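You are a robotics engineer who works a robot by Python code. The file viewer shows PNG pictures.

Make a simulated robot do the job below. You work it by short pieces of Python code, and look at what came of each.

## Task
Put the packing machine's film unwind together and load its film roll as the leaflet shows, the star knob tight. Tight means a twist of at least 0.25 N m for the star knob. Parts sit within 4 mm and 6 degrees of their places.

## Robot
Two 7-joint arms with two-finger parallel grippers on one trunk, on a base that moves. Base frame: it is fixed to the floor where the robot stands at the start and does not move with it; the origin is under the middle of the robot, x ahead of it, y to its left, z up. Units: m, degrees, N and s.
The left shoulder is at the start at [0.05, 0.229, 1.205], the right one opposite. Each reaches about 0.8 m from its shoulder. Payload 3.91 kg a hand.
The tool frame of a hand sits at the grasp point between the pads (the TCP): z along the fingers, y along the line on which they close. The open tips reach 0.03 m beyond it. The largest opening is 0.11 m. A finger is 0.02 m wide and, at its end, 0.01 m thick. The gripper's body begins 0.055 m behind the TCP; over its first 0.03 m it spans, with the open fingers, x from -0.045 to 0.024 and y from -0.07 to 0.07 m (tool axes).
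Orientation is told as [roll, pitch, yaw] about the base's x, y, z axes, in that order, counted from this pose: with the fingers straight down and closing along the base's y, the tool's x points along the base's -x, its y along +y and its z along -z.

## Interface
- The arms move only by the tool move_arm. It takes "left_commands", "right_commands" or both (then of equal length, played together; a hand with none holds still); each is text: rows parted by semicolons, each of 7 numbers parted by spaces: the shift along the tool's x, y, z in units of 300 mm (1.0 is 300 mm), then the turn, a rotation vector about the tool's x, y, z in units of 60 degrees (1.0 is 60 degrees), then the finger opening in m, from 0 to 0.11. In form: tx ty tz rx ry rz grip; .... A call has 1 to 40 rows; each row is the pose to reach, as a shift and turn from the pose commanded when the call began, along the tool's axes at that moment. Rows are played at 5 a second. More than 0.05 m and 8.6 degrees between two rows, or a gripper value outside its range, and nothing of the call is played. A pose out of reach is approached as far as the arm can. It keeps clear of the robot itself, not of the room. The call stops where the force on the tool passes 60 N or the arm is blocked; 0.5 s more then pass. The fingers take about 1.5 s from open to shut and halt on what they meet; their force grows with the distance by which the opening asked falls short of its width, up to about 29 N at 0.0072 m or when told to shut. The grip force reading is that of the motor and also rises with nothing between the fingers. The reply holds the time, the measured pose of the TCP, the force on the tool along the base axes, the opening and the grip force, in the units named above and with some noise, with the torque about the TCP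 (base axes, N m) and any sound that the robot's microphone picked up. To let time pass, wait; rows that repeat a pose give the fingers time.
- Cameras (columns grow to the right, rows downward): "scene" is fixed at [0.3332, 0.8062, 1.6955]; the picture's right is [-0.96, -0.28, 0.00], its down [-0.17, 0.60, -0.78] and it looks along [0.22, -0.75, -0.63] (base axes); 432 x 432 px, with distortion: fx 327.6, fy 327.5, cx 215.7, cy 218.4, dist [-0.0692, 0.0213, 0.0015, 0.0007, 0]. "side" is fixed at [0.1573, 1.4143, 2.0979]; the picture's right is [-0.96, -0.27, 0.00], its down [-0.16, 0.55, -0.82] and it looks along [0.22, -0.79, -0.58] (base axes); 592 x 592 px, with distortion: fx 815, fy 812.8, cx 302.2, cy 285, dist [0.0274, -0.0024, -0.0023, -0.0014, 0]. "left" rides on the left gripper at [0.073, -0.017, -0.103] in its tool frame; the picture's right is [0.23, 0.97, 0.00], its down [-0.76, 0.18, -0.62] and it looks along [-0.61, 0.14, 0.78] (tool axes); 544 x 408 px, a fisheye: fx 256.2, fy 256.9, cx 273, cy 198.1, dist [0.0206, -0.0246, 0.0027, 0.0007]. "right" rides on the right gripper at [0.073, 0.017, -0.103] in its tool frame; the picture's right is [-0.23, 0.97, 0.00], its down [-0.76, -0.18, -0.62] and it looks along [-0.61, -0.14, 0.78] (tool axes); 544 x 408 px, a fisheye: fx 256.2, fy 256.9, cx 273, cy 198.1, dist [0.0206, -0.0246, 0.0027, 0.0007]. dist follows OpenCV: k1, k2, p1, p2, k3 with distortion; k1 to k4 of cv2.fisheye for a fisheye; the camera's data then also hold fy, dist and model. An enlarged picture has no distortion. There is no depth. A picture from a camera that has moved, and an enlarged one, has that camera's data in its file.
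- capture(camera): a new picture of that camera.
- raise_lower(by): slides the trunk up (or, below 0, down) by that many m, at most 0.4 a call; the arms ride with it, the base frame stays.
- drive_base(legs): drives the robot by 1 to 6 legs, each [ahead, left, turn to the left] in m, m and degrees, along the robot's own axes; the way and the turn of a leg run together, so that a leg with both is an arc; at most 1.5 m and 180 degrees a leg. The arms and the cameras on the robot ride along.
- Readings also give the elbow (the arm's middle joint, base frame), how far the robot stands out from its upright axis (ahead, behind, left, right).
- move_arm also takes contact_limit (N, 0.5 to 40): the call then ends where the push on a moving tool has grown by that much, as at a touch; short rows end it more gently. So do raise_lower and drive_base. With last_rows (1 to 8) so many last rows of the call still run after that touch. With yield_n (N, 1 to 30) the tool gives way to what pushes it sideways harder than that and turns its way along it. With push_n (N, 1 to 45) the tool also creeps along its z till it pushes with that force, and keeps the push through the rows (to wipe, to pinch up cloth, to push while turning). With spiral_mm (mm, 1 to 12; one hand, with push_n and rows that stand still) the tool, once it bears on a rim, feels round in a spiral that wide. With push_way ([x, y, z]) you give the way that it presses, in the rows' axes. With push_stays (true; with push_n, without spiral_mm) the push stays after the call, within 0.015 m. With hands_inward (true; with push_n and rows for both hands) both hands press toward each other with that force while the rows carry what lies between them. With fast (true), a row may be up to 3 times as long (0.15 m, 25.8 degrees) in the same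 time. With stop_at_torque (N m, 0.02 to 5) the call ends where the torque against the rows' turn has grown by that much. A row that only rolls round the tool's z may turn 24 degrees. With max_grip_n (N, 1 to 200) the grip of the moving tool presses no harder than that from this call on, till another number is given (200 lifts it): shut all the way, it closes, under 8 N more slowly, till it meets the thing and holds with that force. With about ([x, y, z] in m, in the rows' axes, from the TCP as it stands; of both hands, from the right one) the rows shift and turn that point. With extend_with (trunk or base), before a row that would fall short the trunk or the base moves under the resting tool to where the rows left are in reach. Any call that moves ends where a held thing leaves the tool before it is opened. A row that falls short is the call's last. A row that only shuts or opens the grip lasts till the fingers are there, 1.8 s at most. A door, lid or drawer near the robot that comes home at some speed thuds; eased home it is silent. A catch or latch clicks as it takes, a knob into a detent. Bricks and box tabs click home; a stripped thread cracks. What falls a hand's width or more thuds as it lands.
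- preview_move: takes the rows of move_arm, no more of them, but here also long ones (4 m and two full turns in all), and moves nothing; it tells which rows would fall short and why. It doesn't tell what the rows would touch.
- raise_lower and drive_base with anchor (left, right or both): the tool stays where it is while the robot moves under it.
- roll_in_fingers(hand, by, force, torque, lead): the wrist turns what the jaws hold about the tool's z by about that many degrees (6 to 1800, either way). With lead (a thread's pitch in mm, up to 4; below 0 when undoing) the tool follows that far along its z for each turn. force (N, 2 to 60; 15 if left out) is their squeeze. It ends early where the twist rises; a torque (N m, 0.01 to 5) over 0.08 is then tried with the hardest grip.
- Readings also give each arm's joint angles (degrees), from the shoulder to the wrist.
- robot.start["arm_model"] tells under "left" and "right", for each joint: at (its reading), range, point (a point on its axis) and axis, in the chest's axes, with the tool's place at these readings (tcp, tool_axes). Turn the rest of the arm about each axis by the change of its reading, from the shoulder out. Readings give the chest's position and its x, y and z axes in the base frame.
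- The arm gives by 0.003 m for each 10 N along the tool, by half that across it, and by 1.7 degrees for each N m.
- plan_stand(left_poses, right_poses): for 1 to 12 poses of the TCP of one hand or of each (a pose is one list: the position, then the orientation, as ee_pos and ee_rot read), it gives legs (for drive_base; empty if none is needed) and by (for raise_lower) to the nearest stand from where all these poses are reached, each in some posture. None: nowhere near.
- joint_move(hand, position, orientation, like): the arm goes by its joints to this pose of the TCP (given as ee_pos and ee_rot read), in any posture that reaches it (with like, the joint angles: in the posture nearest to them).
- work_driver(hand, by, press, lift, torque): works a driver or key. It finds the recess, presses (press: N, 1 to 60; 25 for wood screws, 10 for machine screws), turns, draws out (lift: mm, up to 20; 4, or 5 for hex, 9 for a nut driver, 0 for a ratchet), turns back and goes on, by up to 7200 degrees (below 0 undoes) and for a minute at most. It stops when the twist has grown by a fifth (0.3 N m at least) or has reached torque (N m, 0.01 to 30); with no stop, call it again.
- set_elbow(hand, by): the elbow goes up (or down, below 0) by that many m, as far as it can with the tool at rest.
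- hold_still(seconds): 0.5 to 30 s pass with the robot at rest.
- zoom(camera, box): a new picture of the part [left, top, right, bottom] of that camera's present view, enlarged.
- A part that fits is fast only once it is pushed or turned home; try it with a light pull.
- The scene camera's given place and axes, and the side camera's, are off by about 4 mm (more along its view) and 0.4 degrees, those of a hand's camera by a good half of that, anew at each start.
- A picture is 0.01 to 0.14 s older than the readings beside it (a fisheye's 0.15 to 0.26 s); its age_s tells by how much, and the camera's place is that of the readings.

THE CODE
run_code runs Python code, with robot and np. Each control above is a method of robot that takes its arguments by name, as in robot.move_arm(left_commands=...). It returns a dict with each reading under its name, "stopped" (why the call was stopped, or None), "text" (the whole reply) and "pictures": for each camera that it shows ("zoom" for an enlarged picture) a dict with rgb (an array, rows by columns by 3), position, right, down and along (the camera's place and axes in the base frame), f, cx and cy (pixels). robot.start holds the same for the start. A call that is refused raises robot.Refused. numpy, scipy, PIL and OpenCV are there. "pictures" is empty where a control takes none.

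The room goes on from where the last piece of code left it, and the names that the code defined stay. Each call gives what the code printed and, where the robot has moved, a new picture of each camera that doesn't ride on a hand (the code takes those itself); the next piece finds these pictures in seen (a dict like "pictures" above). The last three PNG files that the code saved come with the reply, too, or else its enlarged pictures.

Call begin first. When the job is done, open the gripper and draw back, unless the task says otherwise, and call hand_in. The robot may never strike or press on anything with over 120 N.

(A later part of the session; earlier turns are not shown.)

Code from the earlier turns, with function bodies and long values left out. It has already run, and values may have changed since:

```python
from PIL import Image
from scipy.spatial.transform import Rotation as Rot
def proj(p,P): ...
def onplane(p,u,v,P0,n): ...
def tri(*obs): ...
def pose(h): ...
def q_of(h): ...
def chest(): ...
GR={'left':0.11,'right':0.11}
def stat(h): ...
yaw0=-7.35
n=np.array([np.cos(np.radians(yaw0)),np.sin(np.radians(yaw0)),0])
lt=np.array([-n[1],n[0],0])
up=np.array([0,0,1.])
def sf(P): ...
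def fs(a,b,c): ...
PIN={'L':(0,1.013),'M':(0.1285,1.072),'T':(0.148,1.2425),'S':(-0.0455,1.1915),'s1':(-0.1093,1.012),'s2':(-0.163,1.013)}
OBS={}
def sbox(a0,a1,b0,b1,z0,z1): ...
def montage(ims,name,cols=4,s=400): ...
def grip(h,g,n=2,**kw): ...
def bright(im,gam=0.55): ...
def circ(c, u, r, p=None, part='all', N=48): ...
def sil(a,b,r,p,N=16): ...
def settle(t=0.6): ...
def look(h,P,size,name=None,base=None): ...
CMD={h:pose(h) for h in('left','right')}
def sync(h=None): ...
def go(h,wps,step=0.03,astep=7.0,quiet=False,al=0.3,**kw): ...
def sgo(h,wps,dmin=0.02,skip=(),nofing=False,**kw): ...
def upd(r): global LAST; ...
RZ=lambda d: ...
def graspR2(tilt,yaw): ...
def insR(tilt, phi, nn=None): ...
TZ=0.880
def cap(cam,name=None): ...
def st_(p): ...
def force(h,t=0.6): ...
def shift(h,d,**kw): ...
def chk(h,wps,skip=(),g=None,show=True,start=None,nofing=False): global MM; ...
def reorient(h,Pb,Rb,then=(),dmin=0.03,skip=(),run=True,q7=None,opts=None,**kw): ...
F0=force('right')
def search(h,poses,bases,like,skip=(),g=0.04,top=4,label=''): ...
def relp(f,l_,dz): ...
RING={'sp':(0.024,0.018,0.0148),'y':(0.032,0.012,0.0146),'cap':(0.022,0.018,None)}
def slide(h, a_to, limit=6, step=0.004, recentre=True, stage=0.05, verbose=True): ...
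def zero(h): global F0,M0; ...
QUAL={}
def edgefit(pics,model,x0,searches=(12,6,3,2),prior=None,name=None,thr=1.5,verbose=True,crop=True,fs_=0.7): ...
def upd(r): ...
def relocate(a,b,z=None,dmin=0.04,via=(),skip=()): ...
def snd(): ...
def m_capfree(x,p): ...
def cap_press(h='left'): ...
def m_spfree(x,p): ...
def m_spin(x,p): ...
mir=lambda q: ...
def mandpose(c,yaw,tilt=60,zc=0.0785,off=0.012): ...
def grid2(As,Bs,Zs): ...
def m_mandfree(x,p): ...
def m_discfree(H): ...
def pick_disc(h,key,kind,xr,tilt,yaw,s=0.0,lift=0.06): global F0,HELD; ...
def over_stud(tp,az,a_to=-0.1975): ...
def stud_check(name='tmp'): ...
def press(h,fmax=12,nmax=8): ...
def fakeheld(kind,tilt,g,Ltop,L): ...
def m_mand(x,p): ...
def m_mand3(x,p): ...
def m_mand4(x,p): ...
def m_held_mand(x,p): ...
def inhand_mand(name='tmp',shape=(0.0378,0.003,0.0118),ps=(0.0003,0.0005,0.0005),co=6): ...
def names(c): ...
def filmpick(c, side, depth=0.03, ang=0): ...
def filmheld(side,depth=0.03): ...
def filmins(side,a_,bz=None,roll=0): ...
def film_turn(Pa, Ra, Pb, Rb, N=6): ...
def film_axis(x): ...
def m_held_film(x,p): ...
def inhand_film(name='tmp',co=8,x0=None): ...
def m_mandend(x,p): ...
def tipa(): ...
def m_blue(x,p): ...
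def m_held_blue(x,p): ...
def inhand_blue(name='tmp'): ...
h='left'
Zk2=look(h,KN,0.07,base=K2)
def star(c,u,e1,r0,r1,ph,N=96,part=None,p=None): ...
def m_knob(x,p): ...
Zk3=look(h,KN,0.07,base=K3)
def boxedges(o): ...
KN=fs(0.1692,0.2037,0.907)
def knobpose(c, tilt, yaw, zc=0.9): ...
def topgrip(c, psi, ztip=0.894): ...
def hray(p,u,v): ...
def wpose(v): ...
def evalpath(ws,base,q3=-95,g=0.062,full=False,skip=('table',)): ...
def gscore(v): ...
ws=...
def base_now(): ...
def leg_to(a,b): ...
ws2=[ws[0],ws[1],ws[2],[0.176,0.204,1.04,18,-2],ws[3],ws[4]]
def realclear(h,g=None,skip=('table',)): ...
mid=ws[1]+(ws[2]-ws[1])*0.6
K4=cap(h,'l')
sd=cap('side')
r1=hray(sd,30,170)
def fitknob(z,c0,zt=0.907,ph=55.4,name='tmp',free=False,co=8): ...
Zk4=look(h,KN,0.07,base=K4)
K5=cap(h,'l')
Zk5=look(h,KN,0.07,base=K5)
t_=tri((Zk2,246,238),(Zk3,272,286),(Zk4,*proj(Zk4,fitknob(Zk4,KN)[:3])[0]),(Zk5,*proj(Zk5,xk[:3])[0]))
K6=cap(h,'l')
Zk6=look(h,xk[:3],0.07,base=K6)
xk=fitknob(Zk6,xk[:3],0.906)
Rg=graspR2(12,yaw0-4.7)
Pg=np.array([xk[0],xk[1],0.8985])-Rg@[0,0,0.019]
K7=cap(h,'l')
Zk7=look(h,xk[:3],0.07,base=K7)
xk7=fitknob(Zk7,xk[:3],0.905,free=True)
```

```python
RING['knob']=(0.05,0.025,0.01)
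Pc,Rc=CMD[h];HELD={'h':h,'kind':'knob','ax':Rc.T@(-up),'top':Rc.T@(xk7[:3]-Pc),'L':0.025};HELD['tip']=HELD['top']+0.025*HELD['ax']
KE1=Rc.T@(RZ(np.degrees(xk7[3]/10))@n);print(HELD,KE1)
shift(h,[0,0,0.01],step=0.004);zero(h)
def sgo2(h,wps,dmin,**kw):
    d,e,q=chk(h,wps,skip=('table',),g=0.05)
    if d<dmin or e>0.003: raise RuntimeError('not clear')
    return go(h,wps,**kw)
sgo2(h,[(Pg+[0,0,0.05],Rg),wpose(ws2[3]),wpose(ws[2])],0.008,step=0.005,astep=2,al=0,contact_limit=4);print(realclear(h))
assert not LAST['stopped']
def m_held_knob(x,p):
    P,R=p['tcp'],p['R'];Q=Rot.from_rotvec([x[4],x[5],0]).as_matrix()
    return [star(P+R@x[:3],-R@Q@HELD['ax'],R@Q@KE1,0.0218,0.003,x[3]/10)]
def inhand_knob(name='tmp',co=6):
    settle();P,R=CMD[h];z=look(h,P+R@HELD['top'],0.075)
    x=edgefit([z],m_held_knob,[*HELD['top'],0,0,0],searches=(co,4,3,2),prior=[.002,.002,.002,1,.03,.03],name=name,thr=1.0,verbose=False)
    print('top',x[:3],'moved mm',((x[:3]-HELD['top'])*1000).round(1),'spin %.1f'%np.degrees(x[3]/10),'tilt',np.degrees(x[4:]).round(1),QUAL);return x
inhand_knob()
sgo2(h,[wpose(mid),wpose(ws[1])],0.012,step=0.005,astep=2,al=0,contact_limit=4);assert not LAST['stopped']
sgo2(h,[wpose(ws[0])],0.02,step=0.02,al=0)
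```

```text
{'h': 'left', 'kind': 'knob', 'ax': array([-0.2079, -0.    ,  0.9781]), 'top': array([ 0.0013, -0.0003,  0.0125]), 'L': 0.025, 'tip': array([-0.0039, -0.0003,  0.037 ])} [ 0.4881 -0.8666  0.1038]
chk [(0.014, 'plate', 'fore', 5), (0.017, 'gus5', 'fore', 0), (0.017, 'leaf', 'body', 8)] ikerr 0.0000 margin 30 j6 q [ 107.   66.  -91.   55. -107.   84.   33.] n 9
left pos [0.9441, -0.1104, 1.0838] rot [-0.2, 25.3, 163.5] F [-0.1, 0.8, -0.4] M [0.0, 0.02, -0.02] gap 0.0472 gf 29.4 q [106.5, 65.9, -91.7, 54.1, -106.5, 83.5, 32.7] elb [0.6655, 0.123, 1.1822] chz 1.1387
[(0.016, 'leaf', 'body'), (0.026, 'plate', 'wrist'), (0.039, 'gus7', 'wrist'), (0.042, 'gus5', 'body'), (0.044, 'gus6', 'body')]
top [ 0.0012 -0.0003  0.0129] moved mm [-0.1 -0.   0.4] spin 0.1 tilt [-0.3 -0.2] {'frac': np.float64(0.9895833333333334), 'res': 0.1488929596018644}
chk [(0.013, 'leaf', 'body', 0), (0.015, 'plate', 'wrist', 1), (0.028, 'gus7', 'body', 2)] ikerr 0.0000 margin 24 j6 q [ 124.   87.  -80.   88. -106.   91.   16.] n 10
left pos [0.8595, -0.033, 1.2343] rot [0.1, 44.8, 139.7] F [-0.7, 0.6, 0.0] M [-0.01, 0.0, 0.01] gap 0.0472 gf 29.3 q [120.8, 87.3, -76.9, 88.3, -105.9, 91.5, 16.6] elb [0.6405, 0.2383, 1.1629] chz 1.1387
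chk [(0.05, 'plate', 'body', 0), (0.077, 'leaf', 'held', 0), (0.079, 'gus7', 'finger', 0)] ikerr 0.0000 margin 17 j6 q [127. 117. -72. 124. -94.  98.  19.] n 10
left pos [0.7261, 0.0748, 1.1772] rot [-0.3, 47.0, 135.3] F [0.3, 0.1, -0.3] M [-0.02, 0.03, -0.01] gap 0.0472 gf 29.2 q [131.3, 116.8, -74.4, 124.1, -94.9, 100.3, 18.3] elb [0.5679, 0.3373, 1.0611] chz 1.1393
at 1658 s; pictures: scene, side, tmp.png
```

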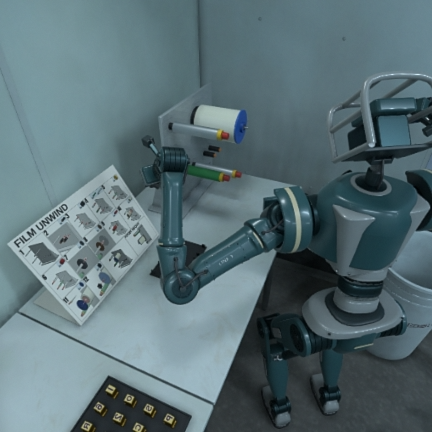

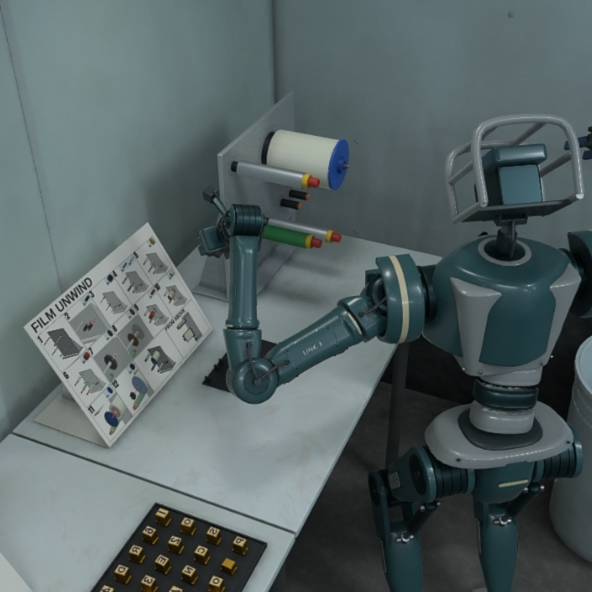

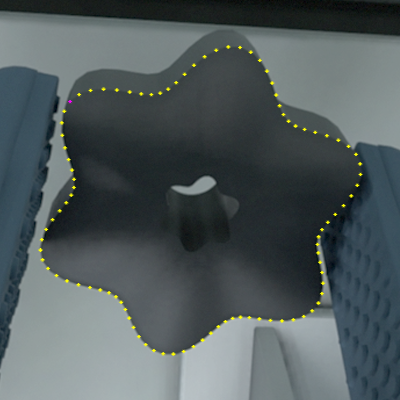

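```python
upd(robot.raise_lower(by=0.04,anchor='left'));sync()
upd(robot.drive_base(legs=[leg_to(-0.74,0.29)],anchor='left'));sync();print(base_now(),LAST['stopped'])
upd(robot.drive_base(legs=[[0.,0.,float(-base_now()[3])]],anchor='left'));sync();print(base_now(),LAST['stopped']);stat(h)
KP2=fs(-0.325,0.29,TZ)
for yaw in [-20,-40]:
    R=graspR2(12,yaw0+yaw);P=KP2-R@HELD['tip']
    search('left',[(P+[0,0,0.15],R),(P,R)],grid2([-0.86,-0.8,-0.74],[0.29],[1.18,1.25]),[95,30,-95,80,-100,80,40],skip=('table',),g=0.05,top=2,label='L y%d'%yaw)
Hs=HELD;HELD={}
for psi in [0,30,60,90]:
    P,R=topgrip(KP2,psi,0.888)
    search('right',[(P+[0,0,0.12],R),(P,R)],grid2([-0.86,-0.8,-0.74],[0.29,0.4],[1.18,1.25]),[90,30,-85,80,-100,90,40-psi],skip=('table',),g=0.06,top=2,label='R psi%d'%psi)
HELD=Hs
```

```text
[ -0.7393   0.287    1.176  -55.0959] None
[-0.7397  0.287   1.1759  0.1234] None
left pos [0.7248, 0.0726, 1.1778] rot [-0.7, 46.9, 134.9] F [-0.5, 0.1, -0.8] M [0.0, 0.03, -0.01] gap 0.0472 gf 28.6 q [108.0, 25.9, -96.4, 67.4, -80.0, 50.8, 5.3] elb [0.4125, 0.3795, 1.2636] chz 1.1759
L y-20 (-0.86, 0.29, 1.18) ((0.106, 'rack', 'held'), 'm 25 j3 q6 68', array([103.,  13., -95.,  78., -86.,  82.,  46.]), array([  89.,   12., -103.,   78.,  -97.,   68.,   49.]))
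L y-20 (-0.86, 0.29, 1.25) ((0.106, 'rack', 'held'), 'm 25 j3 q6 65', array([ 94.,  13., -95.,  80., -94.,  78.,  48.]), array([  80.,   10., -103.,   73., -105.,   65.,   48.]))
L y-40 (-0.86, 0.29, 1.18) ((0.101, 'rack', 'finger'), 'm 25 j3 q6 66', array([103.,  14., -95.,  78., -82.,  80.,  24.]), array([  89.,   13., -103.,   78.,  -93.,   66.,   26.]))
L y-40 (-0.86, 0.29, 1.25) ((0.101, 'rack', 'finger'), 'm 25 j3 q6 62', array([ 94.,  15., -95.,  80., -91.,  76.,  25.]), array([  80.,   12., -103.,   72., -101.,   62.,   25.]))
R psi0 (-0.86, 0.4, 1.25) ((0.115, 'capM', 'cam'), 'm 24 j6 q6 79', array([ 84.,  24., -85.,  78., -96.,  91.,  53.]), array([  74.,   22.,  -90.,   71., -103.,   79.,   51.]))
R psi0 (-0.86, 0.29, 1.25) ((0.115, 'capM', 'cam'), 'm 23 j6 q6 80', array([ 84.,   6., -85.,  65., -97.,  92.,  58.]), array([  74.,    4.,  -90.,   57., -103.,   80.,   55.]))
R psi30 (-0.86, 0.4, 1.25) ((0.11, 'rack', 'finger'), 'm 24 j6 q6 79', array([ 84.,  24., -85.,  78., -96.,  91.,  23.]), array([  74.,   22.,  -90.,   71., -103.,   79.,   21.]))
R psi30 (-0.86, 0.29, 1.25) ((0.11, 'rack', 'finger'), 'm 23 j6 q6 80', array([ 84.,   6., -85.,  65., -97.,  92.,  28.]), array([  74.,    4.,  -90.,   57., -103.,   80.,   25.]))
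R psi60 (-0.86, 0.4, 1.25) ((0.092, 'rack', 'finger'), 'm 24 j6 q6 79', array([ 84.,  24., -85.,  78., -96.,  91.,  -7.]), array([  74.,   22.,  -90.,   71., -103.,   79.,   -9.]))
R psi60 (-0.86, 0.29, 1.25) ((0.092, 'rack', 'finger'), 'm 23 j6 q6 80', array([ 84.,   6., -85.,  65., -97.,  92.,  -2.]), array([  74.,    4.,  -90.,   57., -103.,   80.,   -5.]))
R psi90 (-0.86, 0.4, 1.25) ((0.087, 'rack', 'finger'), 'm 24 j6 q6 79', array([ 84.,  24., -85.,  78., -96.,  91., -37.]), array([  74.,   22.,  -90.,   71., -103.,   79.,  -39.]))
R psi90 (-0.86, 0.29, 1.25) ((0.087, 'rack', 'finger'), 'm 23 j6 q6 80', array([ 84.,   6., -85.,  65., -97.,  92., -32.]), array([  74.,    4.,  -90.,   57., -103.,   80.,  -35.]))
at 1670 s; pictures: scene, side
```

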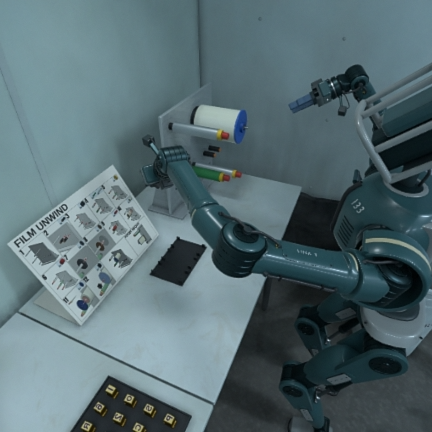

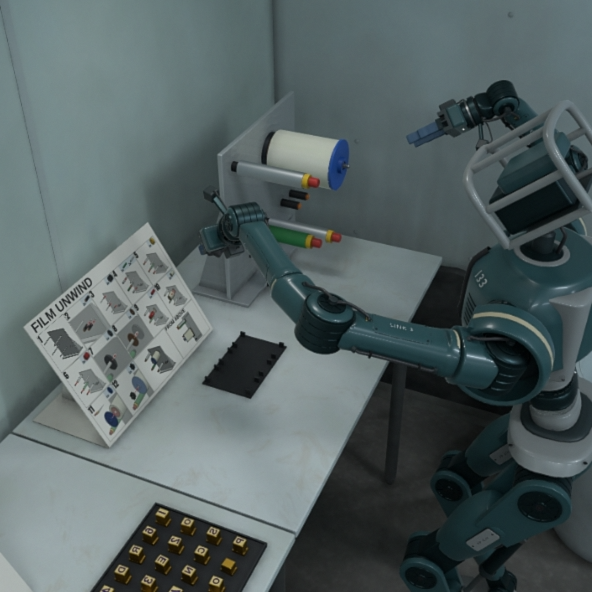

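```python
sgo(h,(fs(-0.16,0.38,1.16),graspR2(35,yaw0-30)),dmin=0.02,quiet=True)
relocate(-0.85,0.29,1.2)
Rk=graspR2(12,yaw0-20);Pk=KP2-Rk@HELD['tip']
sgo(h,[(Pk+[0,0,0.12],Rk),(Pk+[0,0,0.012],Rk)],dmin=0.006,step=0.02,al=0)
xh=inhand_knob();zero(h)
shift(h,[0,0,-0.018],step=0.001,contact_limit=2.5);print('height at touch',CMD[h][0][2]-Pk[2],(force(h)-F0).round(1))
zz=robot.zoom(camera='side',box=[310,320,390,400])['pictures']['zoom'];Image.fromarray(bright(zz['rgb'],0.55)).save('a.png')
```

```text
chk [(0.156, 'plate', 'held', 0), (0.164, 'rolT', 'body', 0), (0.165, 'colT', 'body', 2)] ikerr 0.0000 margin 26 j3 q [ 116.   32. -102.   89.  -84.   61.   28.] n 5
drive check (0.166, 'pinS', 'finger', 'right')
base [-0.8474  0.2893  1.2005] -7.12
chk [(0.012, 'table', 'held', 15), (0.106, 'rack', 'held', 14), (0.141, 'capM', 'cam', 14)] ikerr 0.0000 margin 12 j3 q [  97.    9. -116.   81.  -89.   59.   52.] n 16
left pos [0.4596, 0.0278, 0.9285] rot [0.1, 12.0, 152.8] F [-0.4, 0.5, 0.0] M [-0.04, 0.02, -0.02] gap 0.0472 gf 28.6 q [96.6, 9.5, -115.4, 80.6, -89.1, 59.6, 51.9] elb [0.33, 0.3049, 1.2262] chz 1.2003
top [ 0.0012 -0.0003  0.0128] moved mm [-0.1 -0.   0.3] spin 0.1 tilt [-0.3 -0.2] {'frac': np.float64(0.9791666666666666), 'res': 0.11599643716506972}
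STOPPED: stopped in row 16 (left hand): the force on the tool changed by as much as was asked; the commanded pose now lies on the row's line, as far along as the tool go
height at touch -0.0014659059800797847 [-0.3  0.1  0.3]
at 1685 s; pictures: scene, side, tmp.png, a.png
```

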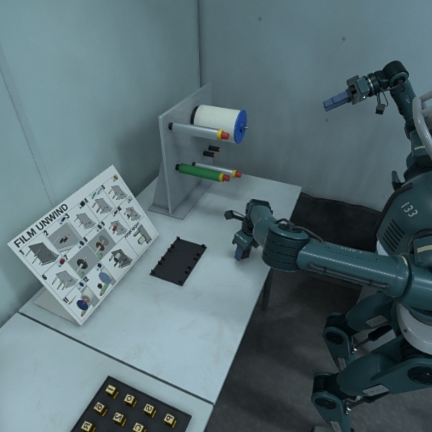

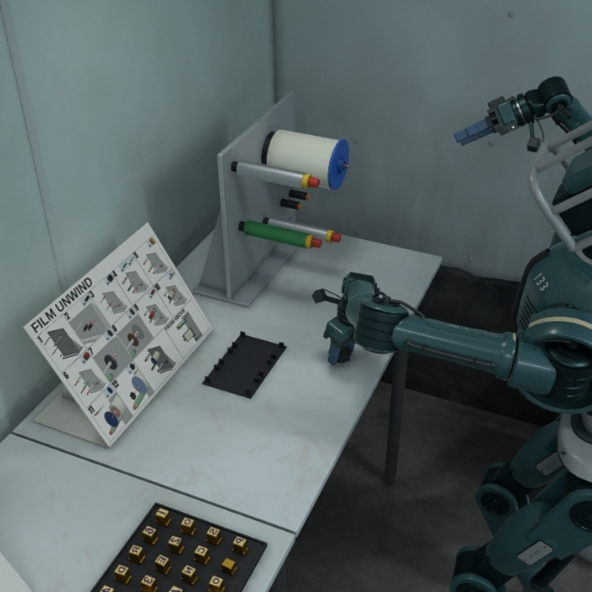

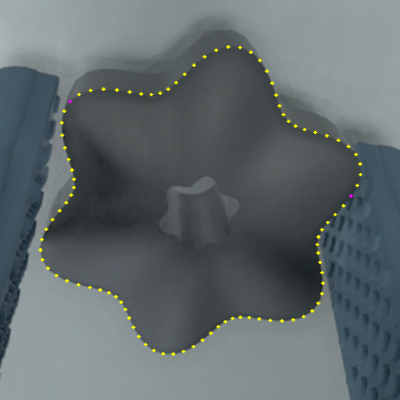

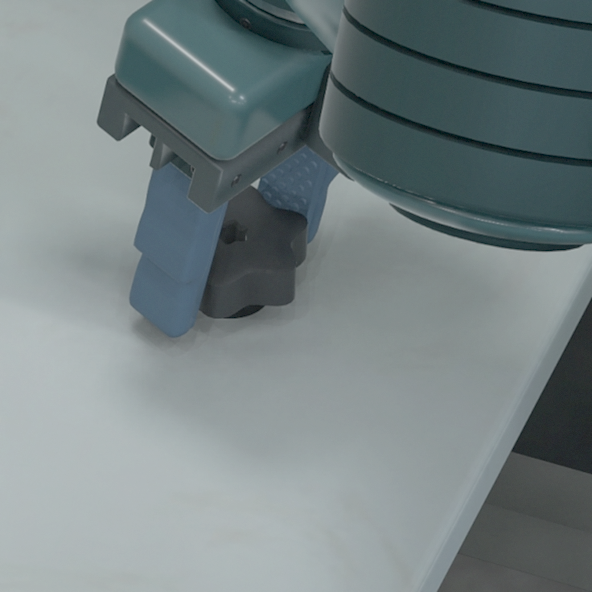

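```python
grip(h,0.052,2);grip(h,0.064,2);HELD={}
shift(h,[0,0,0.03],step=0.006)
OBS['knob']=('cyl',KP2.copy(),KP2+[0,0,0.024],0.025)
sgo(h,[(CMD[h][0]+[0,0,0.1],CMD[h][1]),(relp(0.42,0.32,0.12),graspR2(60,yaw0),0.05)],dmin=0.004)
upd(robot.set_elbow(hand=h,by=-0.05));stat(h)
zz=robot.zoom(camera='side',box=[315,330,365,380])['pictures']['zoom'];Image.fromarray(bright(zz['rgb'],0.55)).save('a.png')
h='right'
relocate(-0.85,0.42,1.24)
ph=np.degrees(np.arctan2((Rk@KE1)@lt,(Rk@KE1)@n))%60;print('lobe at',ph)
psi=ph
P,R=topgrip(KP2,psi,0.889);GR[h]=0.064
reorient(h,P+[0,0,0.12],R,q7=10)
sgo(h,(P+[0,0,0.045],R),dmin=0.01,al=0,step=0.02)
settle();z=look(h,KP2+[0,0,0.024],0.07);xk=fitknob(z,KP2,0.904,ph=ph,free=True)
```

```text
chk [(0.032, 'knob', 'finger', 0), (0.055, 'table', 'finger', 0), (0.113, 'rack', 'finger', 0)] ikerr 0.0000 margin 15 j3 q [ 146.   78. -101.  126.  -99.   79.   49.] n 27
left pos [0.4036, 0.3566, 1.3204] rot [0.1, 60.1, 172.7] F [-1.2, -0.3, 0.6] M [-0.01, 0.01, -0.01] gap 0.0501 gf 0.2 q [145.1, 78.3, -100.5, 126.0, -99.8, 78.0, 48.8] elb [0.1102, 0.6038, 1.2671] chz 1.2011
left pos [0.4039, 0.3556, 1.3182] rot [0.0, 60.0, 172.7] F [0.2, -0.3, -0.5] M [0.0, -0.07, 0.0] gap 0.0501 gf 0.0 q [88.6, 72.9, -38.1, 126.7, -106.8, 92.1, 45.7] elb [0.1588, 0.5931, 1.218] chz 1.2035
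drive check (0.273, 'pinS', 'finger', 'right')
base [-0.8503  0.4204  1.2388] -7.19
lobe at 40.06523318281959
0 with ok 0.105 0.0 [63. 52. 45. 14. 67. 22. 58.] [ 84.  29. -83.  83. -96.  93.  13.]
right pos [0.4608, 0.0289, 1.0413] rot [0.0, -0.1, -147.2] F [-0.7, -1.0, 0.1] M [-0.02, -0.01, -0.03] gap 0.0639 gf 0.2 q [83.4, 28.2, -82.0, 82.4, -96.4, 94.2, 13.6] elb [0.2402, -0.1727, 1.2124] chz 1.2408
chk [(0.031, 'knob', 'finger', 3), (0.054, 'table', 'finger', 3), (0.109, 'rack', 'finger', 3)] ikerr 0.0000 margin 23 j6 q [  77.   28.  -85.   80. -101.   86.   12.] n 4
right pos [0.4602, 0.0259, 0.9635] rot [0.0, -0.1, -147.1] F [0.3, 0.1, 0.0] M [-0.01, -0.02, -0.01] gap 0.0639 gf 0.0 q [76.5, 28.0, -85.3, 80.5, -101.5, 86.6, 12.4] elb [0.2376, -0.1717, 1.1764] chz 1.2408
knob [-0.3221  0.2904  0.903 ] 40.0 {'frac': np.float64(0.96875), 'res': 0.147651375445259}
at 1705 s; pictures: scene, side, a.png, tmp.png
```

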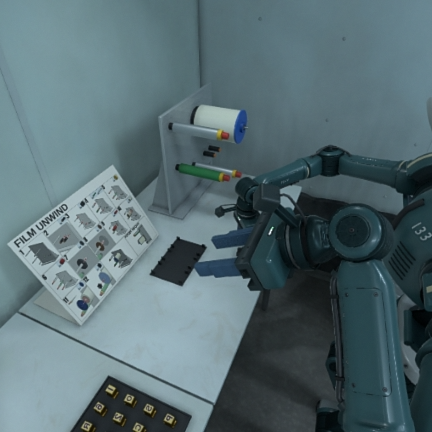

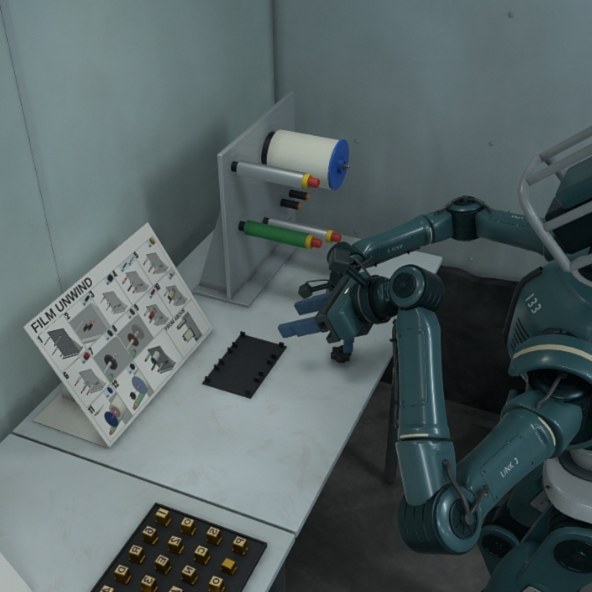

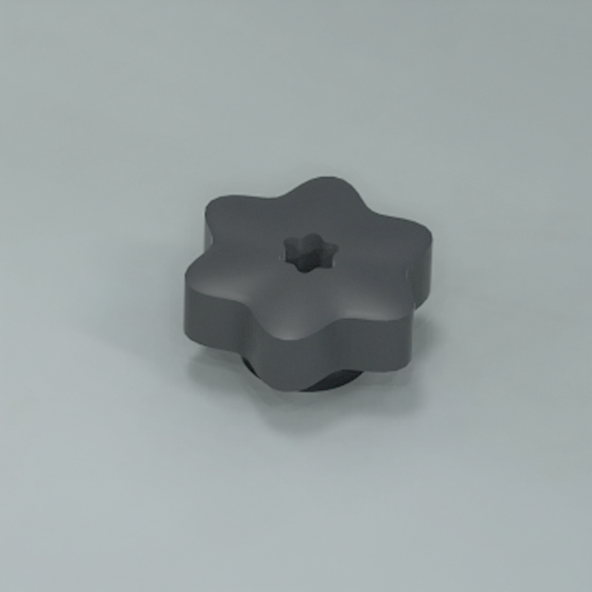

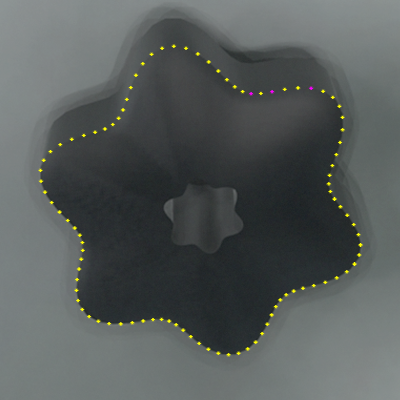

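```python
obsK=[];c0=xk[:3].copy()
for dpsi in [0,90,0,-90,0]:
    P,R=topgrip(c0,psi+dpsi,0.913);go(h,(P,R),astep=8,step=0.01,al=0,quiet=True);settle();settle()
    z=look(h,c0,0.07);x=fitknob(z,c0,0.9035,ph=40,free=True);obsK.append((R,x[:3]-P,pose(h)[0]-P))
A=np.vstack([np.hstack([np.eye(2),R[:2,:2]]) for R,_,_ in obsK]);y=np.concatenate([d[:2] for _,d,_ in obsK])
sol,res,_,_=np.linalg.lstsq(A,y,rcond=None);print('true offset mm',(sol[:2]*1000).round(2),'camera bias (tool xy) mm',(sol[2:]*1000).round(2),'res',((A@sol-y)*1000).round(2));print([(e*1000).round(1) for _,_,e in obsK])
```

```text
knob [-0.3227  0.2895  0.9036] 40.1 {'frac': np.float64(0.9583333333333334), 'res': 0.1276216366554102}
knob [-0.3244  0.2885  0.9036] 40.1 {'frac': np.float64(0.9895833333333334), 'res': 0.11879570779067786}
knob [-0.3236  0.2885  0.9038] 40.0 {'frac': np.float64(0.90625), 'res': 0.1772865503611467}
knob [-0.3237  0.2884  0.9047] 40.1 {'frac': np.float64(0.9895833333333334), 'res': 0.1319684039543757}
knob [-0.323   0.2888  0.9035] 40.1 {'frac': np.float64(0.9479166666666666), 'res': 0.09962223958420392}
true offset mm [-1.83 -1.6 ] camera bias (tool xy) mm [ 0.53 -0.05] res [-0.67 -0.52  0.31  0.35  0.32  0.33  0.35 -0.31 -0.3   0.15]
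[array([-1.7,  2.1,  1.5]), array([-0.3,  0.8,  0.7]), array([ 0.4,  0.7, -0. ]), array([-0.1,  1. , -1.3]), array([-0.3,  1.4,  0.1])]
at 1723 s; pictures: scene, side, tmp.png
```

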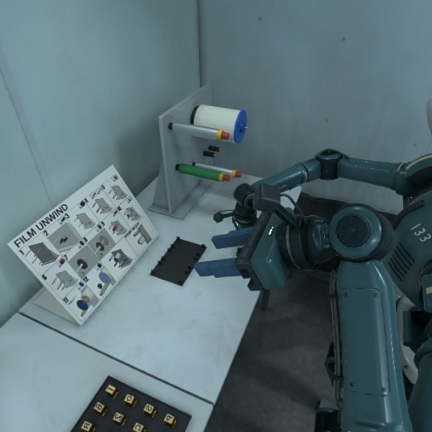

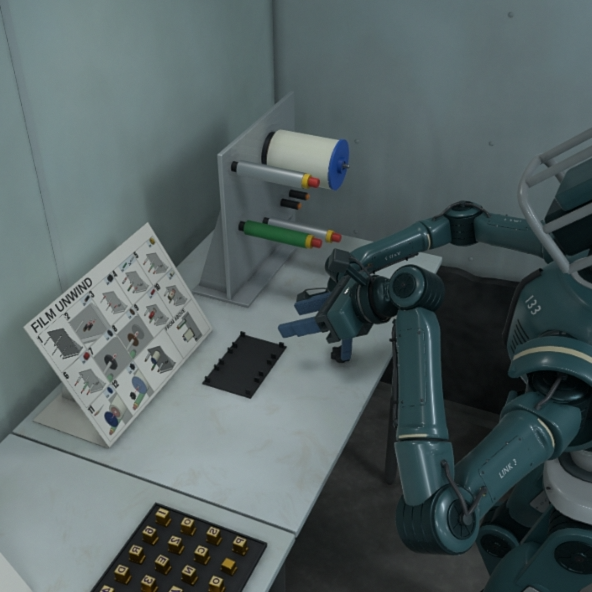

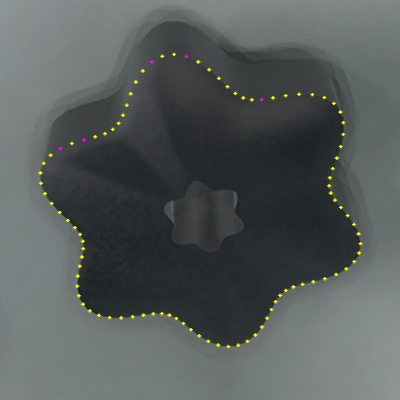

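```python
c1=c0+np.r_[sol[:2],0];P,R=topgrip(c1,psi,0.886)
go(h,(P+[0,0,0.027],R),al=0,quiet=True);go(h,(P,R),step=0.004,al=0,quiet=True,contact_limit=3)
for i in range(3):
    settle();z=look(h,c1,0.07);x=fitknob(z,c1,0.9035,ph=40,free=True);Pc,Rc=CMD[h];t=Rc.T@(x[:3]-Pc);print('in tool mm',(t*1000).round(2))
    e=np.array([t[0]-0.0005,t[1],0])
    if np.linalg.norm(e)<0.0003: break
    shift(h,Rc@e,step=0.002)
zero(h);grip(h,0.054,2);grip(h,0.0,4);print((force(h)-F0).round(1));stat(h)
Pc,Rc=CMD[h];HELD={'h':h,'kind':'knob','ax':np.array([0,0,1.]),'top':t.copy(),'L':0.024};HELD['tip']=HELD['top']+0.024*HELD['ax'];KE1=Rc.T@(RZ(40.05)@n);OBS.pop('knob')
xh=inhand_knob();shift(h,[0,0,0.012],step=0.005);shift(h,[0,0,0.05],step=0.02);xh=inhand_knob('tmp2')
```

```text
knob [-0.3232  0.289   0.9028] 40.2 {'frac': np.float64(0.96875), 'res': 0.1693034251003075}
in tool mm [ 0.72 -0.05 13.18]
[-0.4  0.5  0.1]
right pos [0.4636, 0.0247, 0.9166] rot [0.1, -0.1, -147.1] F [-0.7, -0.7, 0.2] M [0.0, -0.02, -0.01] gap 0.0469 gf 28.5 q [73.1, 26.5, -87.6, 76.7, -103.7, 81.6, 10.9] elb [0.2358, -0.1663, 1.1534] chz 1.238
top [0.0008 0.     0.0132] moved mm [ 0.1  0.1 -0. ] spin 0.1 tilt [0.  0.2] {'frac': np.float64(0.9583333333333334), 'res': 0.11451771348139034}
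top [0.0007 0.     0.0133] moved mm [0.  0.1 0.1] spin 0.1 tilt [-0.   0.2] {'frac': np.float64(0.9583333333333334), 'res': 0.16111424450444173}
at 1734 s; pictures: scene, side, tmp.png, tmp2.png
```

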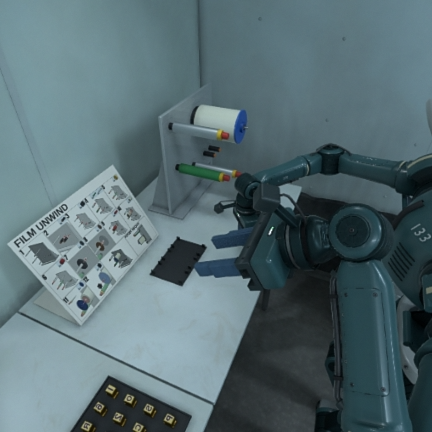

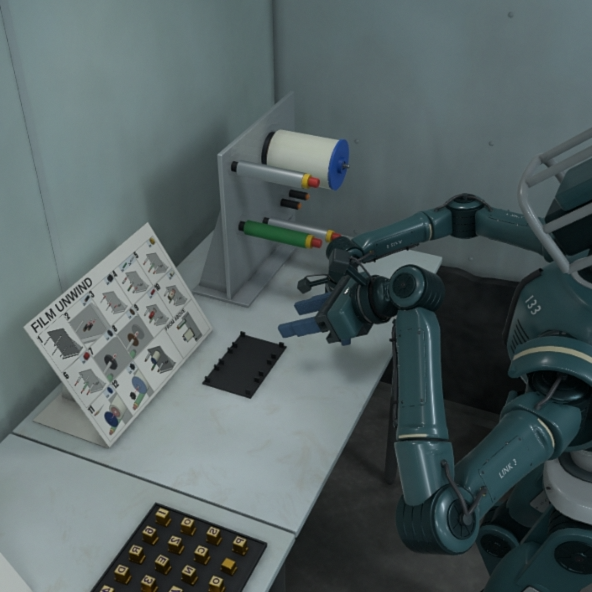

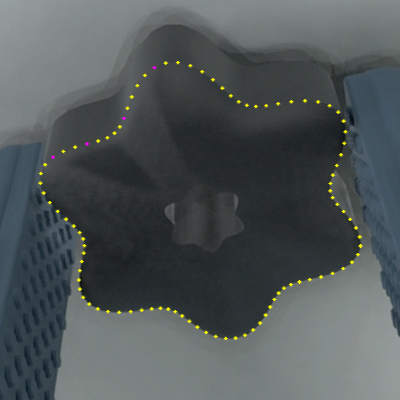

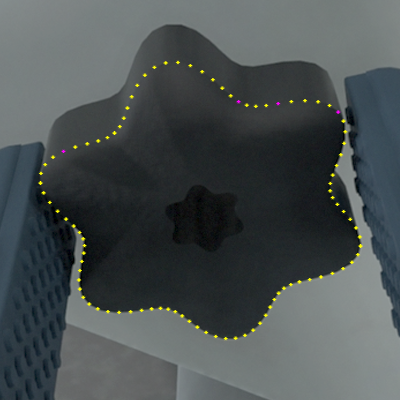

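```python
HELD['top']=np.array([0.0007,0,0.0133]);HELD['tip']=np.array([0.0007,0,0.0365]);HELD['L']=0.0232
def kpose(a_,phi,bz=None):
    R=insR(0,phi);return fs(a_,*(PIN['S'] if bz is None else bz))-R@[0.0002,0,0.0365],R
for q3 in [-65,-85]:
    search(h,[kpose(-0.24,0),kpose(-0.193,0)],grid2([-0.93,-0.88,-0.83],[0.26,0.34,0.42],[1.0,1.06,1.12]),[105,60,q3,105,-135,55,-30],skip=('pinS','hubS','blueS','filmS','mandS'),g=0.06,top=4,label='q3 %d'%q3)
```

```text
q3 -65 (-0.93, 0.34, 1.0) ((0.13, 'capL', 'body'), 'm 31 j5 q6 36', array([  98.,   58.,  -65.,   84., -133.,   40.,  -54.]), array([  99.,   50.,  -66.,   70., -131.,   36.,  -60.]))
q3 -65 (-0.93, 0.42, 1.0) ((0.13, 'capL', 'body'), 'm 49 j5 q6 31', array([  98.,   62.,  -65.,   73., -115.,   34.,  -74.]), array([  99.,   53.,  -65.,   59., -110.,   31.,  -83.]))
q3 -65 (-0.88, 0.34, 1.0) ((0.13, 'capL', 'body'), 'm 31 j5 q6 40', array([  98.,   66.,  -65.,   96., -133.,   44.,  -49.]), array([  98.,   59.,  -66.,   84., -133.,   40.,  -53.]))
q3 -65 (-0.88, 0.42, 1.0) ((0.13, 'capL', 'body'), 'm 47 j5 q6 33', array([  98.,   71.,  -65.,   86., -117.,   36.,  -67.]), array([  99.,   63.,  -66.,   74., -115.,   33.,  -73.]))
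q3 -85 (-0.93, 0.34, 1.0) ((0.13, 'capL', 'body'), 'm 33 j5 q6 30', array([ 111.,   60.,  -85.,   84., -131.,   35.,  -46.]), array([ 110.,   52.,  -86.,   70., -128.,   30.,  -51.]))
q3 -85 (-0.88, 0.34, 1.0) ((0.13, 'capL', 'body'), 'm 32 j5 q6 35', array([ 114.,   68.,  -85.,   96., -132.,   39.,  -43.]), array([ 112.,   61.,  -86.,   84., -131.,   35.,  -45.]))
q3 -85 (-0.83, 0.34, 1.0) ((0.13, 'capL', 'body'), 'm 32 j5 q6 39', array([ 117.,   75.,  -85.,  106., -130.,   44.,  -42.]), array([ 115.,   68.,  -86.,   96., -132.,   39.,  -42.]))
q3 -85 (-0.83, 0.42, 1.0) ((0.13, 'capL', 'body'), 'm 42 j3 q6 32', array([ 117.,   80.,  -85.,   96., -115.,   35.,  -61.]), array([ 115.,   73.,  -86.,   87., -115.,   32.,  -63.]))
at 1734 s; pictures: none, as the robot has not moved
```

```python
P,R=kpose(-0.25,0,(PIN['S'][0]-0.02,PIN['S'][1]))
cc=sf(chest()[0]);Pr=P+(fs(*cc)-fs(-0.87,0.38,1.02))
sgo(h,(CMD[h][0]+[0,0,0.1]-0.04*n,CMD[h][1]),dmin=0.01,quiet=True)
reorient(h,Pr,R,q7=-55)
relocate(-0.87,0.38,1.02,dmin=0.02);stat(h)
xh=inhand_knob('tmp2')
def m_stud(x,p):
    c=np.array(x[:3]);return [circ(c,n,0.0039,N=24),sil(c+0.003*n,c+0.012*n,0.0049,p,5),circ(c+0.015*n,n,0.02,N=48),circ(c+0.025*n,n,0.062,N=64)]
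PV=[]
for db,dz in [(-0.035,0.025),(-0.035,-0.025),(-0.025,0.0)]:
    sgo(h,kpose(-0.225,0,(PIN['S'][0]+db,PIN['S'][1]+dz)),dmin=0.008,step=0.015,al=0,quiet=True);settle();bb=cap(h);PV.append(look(h,fs(-0.2,*PIN['S']),0.06,base=bb))
montage([bright(z['rgb'],0.6) for z in PV],'a',3,450)
```

```text
chk [(0.078, 'table', 'held', 0), (0.124, 'capM', 'body', 0), (0.125, 'rack', 'held', 0)] ikerr 0.0000 margin 17 j6 q [ 87.  33. -80.  93. -92.  98.  20.] n 6
0 with ok 0.064 0.0 [ 72.  58.  49.  34.  40.  17. 115.] [  98.   76.  -68.   95. -124.   36.  -57.]
right pos [0.4793, -0.2955, 1.4052] rot [90.2, -0.1, -97.2] F [-0.1, -0.2, -0.6] M [-0.01, 0.01, 0.0] gap 0.0469 gf 29.1 q [95.8, 75.9, -65.9, 95.6, -123.9, 35.5, -57.1] elb [0.0355, -0.3167, 1.2549] chz 1.2382
drive check (0.04, 'pinS', 'held', 'right')
base [-0.87    0.3803  1.0208] -7.2
right pos [0.4554, -0.3332, 1.1884] rot [90.1, -0.1, -97.2] F [0.3, -0.5, -0.8] M [0.03, 0.03, -0.01] gap 0.0469 gf 29.1 q [97.2, 76.0, -67.6, 95.5, -123.7, 35.3, -56.8] elb [0.0083, -0.3553, 1.0401] chz 1.0208
top [0.0008 0.     0.0134] moved mm [0.1 0.  0.1] spin 0.0 tilt [0.1 0.2] {'frac': np.float64(0.9791666666666666), 'res': 0.11710334945912443}
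chk [(0.019, 'pinS', 'held', 1), (0.031, 'hubS', 'held', 1), (0.041, 'blueS', 'held', 1)] ikerr 0.0000 margin 44 j5 q [ 101.   70.  -67.   85. -117.   36.  -66.] n 2
chk [(0.016, 'pinS', 'held', 0), (0.031, 'hubS', 'held', 0), (0.041, 'blueS', 'held', 0)] ikerr 0.0000 margin 40 j5 q [  94.   74.  -68.   90. -124.   30.  -58.] n 3
chk [(0.016, 'pinS', 'held', 0), (0.031, 'hubS', 'held', 0), (0.041, 'blueS', 'held', 0)] ikerr 0.0000 margin 41 j5 q [  96.   72.  -67.   89. -123.   34.  -60.] n 2
at 1750 s; pictures: scene, side, tmp2.png, a.png
```

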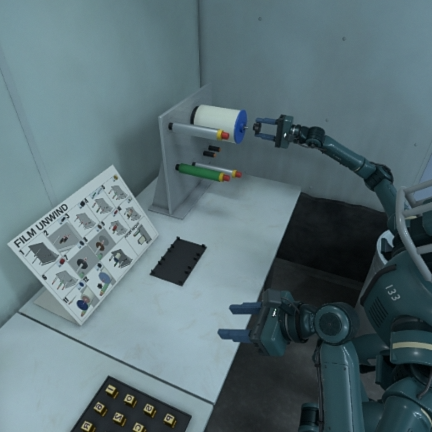

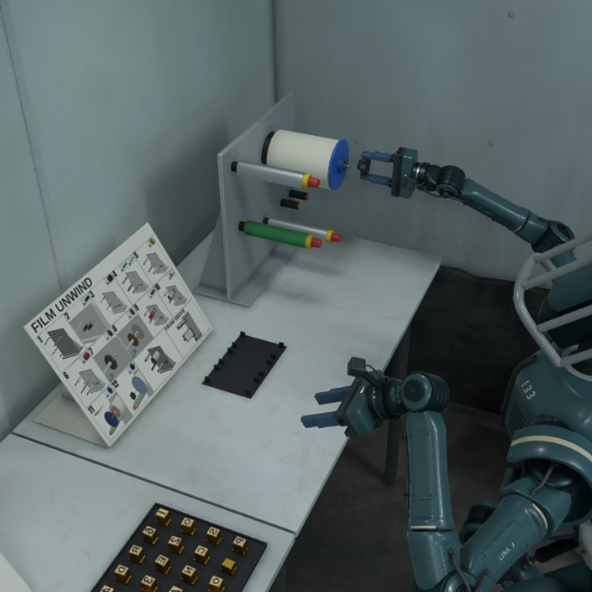

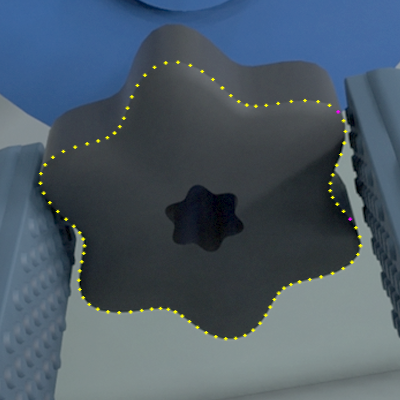

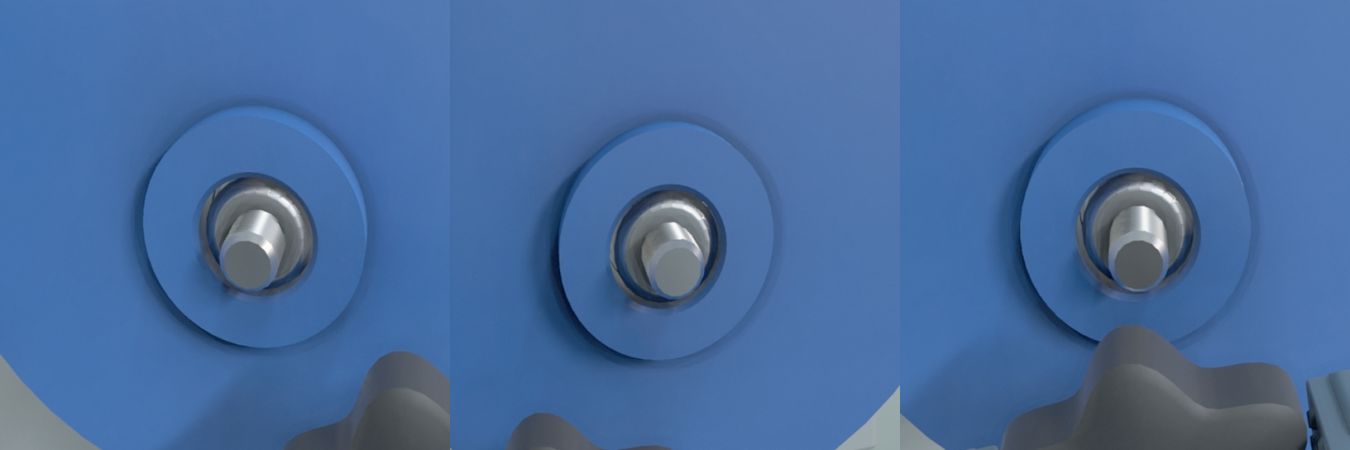

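```python
def m_stud(x,p):
    c=np.array(x[:3]);return [circ(c,n,0.0039,N=32),sil(c+0.003*n,c+0.011*n,0.0049,p,5)]
def studfit(z,a_=-0.2088,name='tmp'):
    xs=edgefit([st_(z)],m_stud,fs(a_,*PIN['S']),searches=(12,3,2),prior=[.002]*3,name=name,thr=1.0,verbose=False)
    return proj(z,xs)[0],dict(QUAL)
ob=[]
for z in PV:
    uv,qq=studfit(z);ob.append((z,*uv));print(sf(onplane(z,*uv,fs(-0.2088,0,0),n)),qq)
outs=[];ob2=[]
for phi in [0,90,0,-90,0]:
    sgo(h,kpose(-0.262,phi),dmin=0.01,step=0.015,astep=8,al=0,quiet=True);settle();settle();z=look(h,fs(-0.205,*PIN['S']),0.05)
    uv,qq=studfit(z);ob2.append((z,*uv));outs.append(np.array(Image.open('tmp.png')));print(phi,sf(onplane(z,*uv,fs(-0.2088,0,0),n)),qq,q_of(h).round(0))
t_=tri(*ob2);print('tri',sf(t_[0]),t_[1:]);montage(outs,'tmp',5,300)
```

```text
[-0.2088 -0.0458  1.1912] {'frac': np.float64(0.9761904761904762), 'res': 0.20051349573626548}
[-0.2088 -0.0469  1.1916] {'frac': np.float64(1.0), 'res': 0.1398580325369925}
[-0.2088 -0.0467  1.1913] {'frac': np.float64(1.0), 'res': 0.15812492040963988}
chk [(0.028, 'pinS', 'held', 0), (0.043, 'hubS', 'held', 0), (0.053, 'blueS', 'held', 0)] ikerr 0.0000 margin 36 j5 q [  96.   76.  -65.  101. -128.   39.  -52.] n 3
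0 [-0.2088 -0.0453  1.1917] {'frac': np.float64(0.9523809523809523), 'res': 0.23206951443055457} [  95.   77.  -64.  101. -128.   39.  -52.]
chk [(0.054, 'pinS', 'held', 0), (0.068, 'hubS', 'held', 0), (0.078, 'blueS', 'held', 0)] ikerr 0.0000 margin 36 j5 q [  85.   75.  -52.  101. -128.   42.   35.] n 12
90 [-0.2088 -0.0469  1.1922] {'frac': np.float64(1.0), 'res': 0.1618708773964457} [  88.   75.  -55.  101. -128.   41.   36.]
chk [(0.054, 'pinS', 'held', 0), (0.068, 'hubS', 'held', 0), (0.078, 'blueS', 'held', 0)] ikerr 0.0000 margin 36 j5 q [  97.   76.  -66.  101. -128.   39.  -51.] n 12
0 [-0.2088 -0.0457  1.1915] {'frac': np.float64(0.9761904761904762), 'res': 0.2433295812324166} [  94.   76.  -63.  101. -128.   40.  -52.]
chk [(0.054, 'pinS', 'held', 0), (0.068, 'hubS', 'held', 0), (0.078, 'blueS', 'held', 0)] ikerr 0.0000 margin 32 j7 q [ 103.   77.  -73.  101. -128.   38. -140.] n 12
-90 [-0.2088 -0.0472  1.1915] {'frac': np.float64(0.7142857142857143), 'res': 0.2116407814165936} [ 102.   77.  -73.  101. -128.   38. -140.]
chk [(0.054, 'pinS', 'held', 0), (0.068, 'hubS', 'held', 0), (0.078, 'blueS', 'held', 0)] ikerr 0.0000 margin 36 j5 q [  93.   76.  -62.  101. -128.   40.  -52.] n 12
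0 [-0.2088 -0.0466  1.1917] {'frac': np.float64(0.8095238095238095), 'res': 0.25804629704950105} [  90.   76.  -59.  101. -128.   40.  -53.]
tri [-0.2072 -0.0468  1.1917] ([0.0008, 0.0001, 0.0004, 0.0007, 0.0005],)
at 1768 s; pictures: scene, side, tmp.png
```

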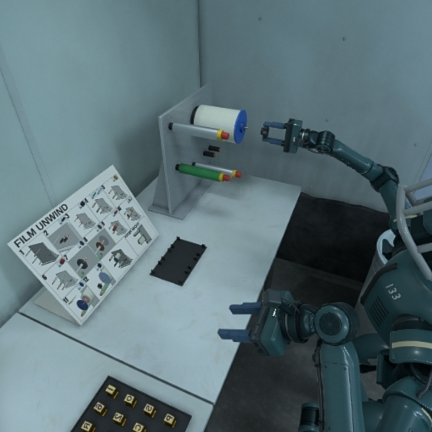

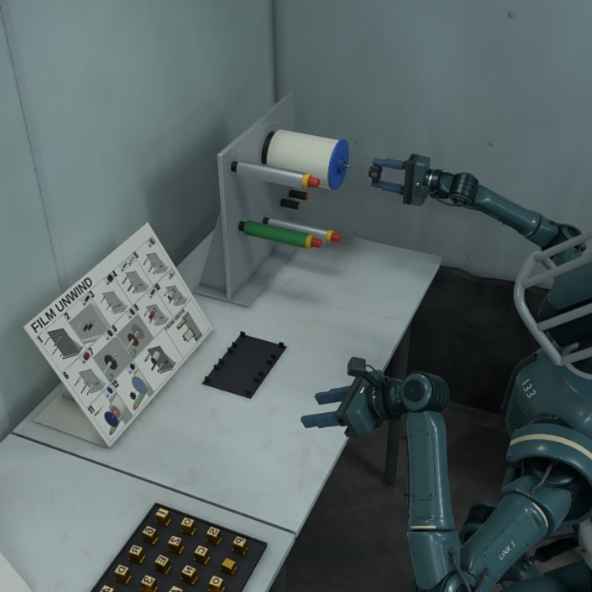

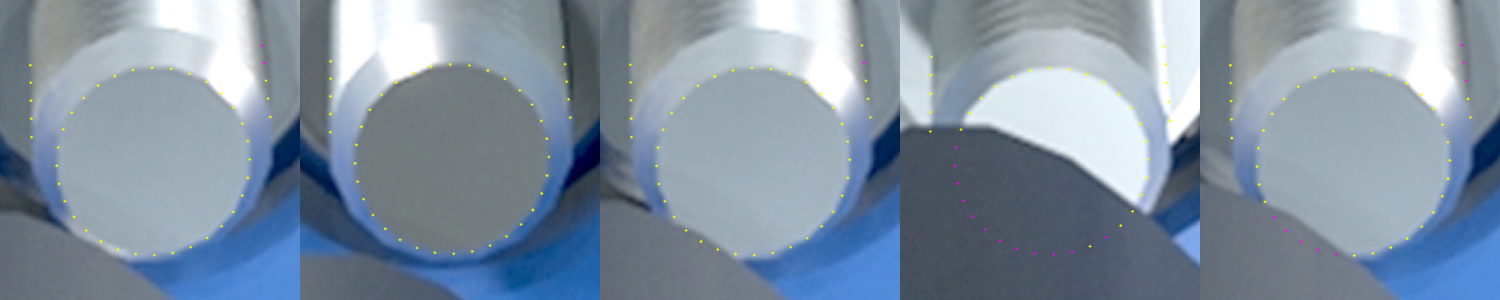

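```python
KB=(-0.0468,1.1917)
sgo(h,kpose(-0.23,-90,KB),dmin=0.008,step=0.015,astep=8,al=0,quiet=True)
go(h,kpose(-0.214,-90,KB),step=0.005,al=0,quiet=True)
zero(h);st=slide(h,-0.198,step=0.0008,stage=0.004,limit=3);print(snd());stat(h)
zz=robot.zoom(camera='side',box=[325,135,385,195])['pictures']['zoom'];Image.fromarray(bright(zz['rgb'],0.6)).save('a.png')
```

```text
chk [(0.023, 'pinS', 'held', 11), (0.036, 'hubS', 'held', 11), (0.046, 'blueS', 'held', 11)] ikerr 0.0000 margin 30 j7 q [ 101.   72.  -73.   94. -128.   36. -142.] n 12
a -0.2100 (meas -0.2097) b,z -0.0468 1.1912 F [ 0.4 -0.   0.2] M [0.   0.03 0.03]
a -0.2060 (meas -0.2062) b,z -0.0468 1.1912 F [ 0.2  0.2 -0.3] M [ 0.01 -0.01 -0.02]
a -0.2020 (meas -0.2026) b,z -0.0468 1.1912 F [-0.   0.   0.1] M [-0.01 -0.01 -0.02]
STOPPED: stopped in row 5 (right hand): the force on the tool changed by as much as was asked; the commanded pose now lies on the row's line, as far along as the tool go
a -0.2006 (meas -0.2006) b,z -0.0468 1.1912 F [-0.  -0.2  0.6] M [-0.02  0.03 -0.05]
[]
right pos [0.5064, -0.319, 1.1894] rot [130.7, -89.8, -137.9] F [-0.3, -0.2, 0.4] M [-0.01, 0.03, -0.04] gap 0.0469 gf 28.3 q [106.5, 67.0, -80.1, 86.5, -127.4, 32.7, -142.0] elb [0.0533, -0.3385, 1.0573] chz 1.0164
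at 1782 s; pictures: scene, side, a.png
```

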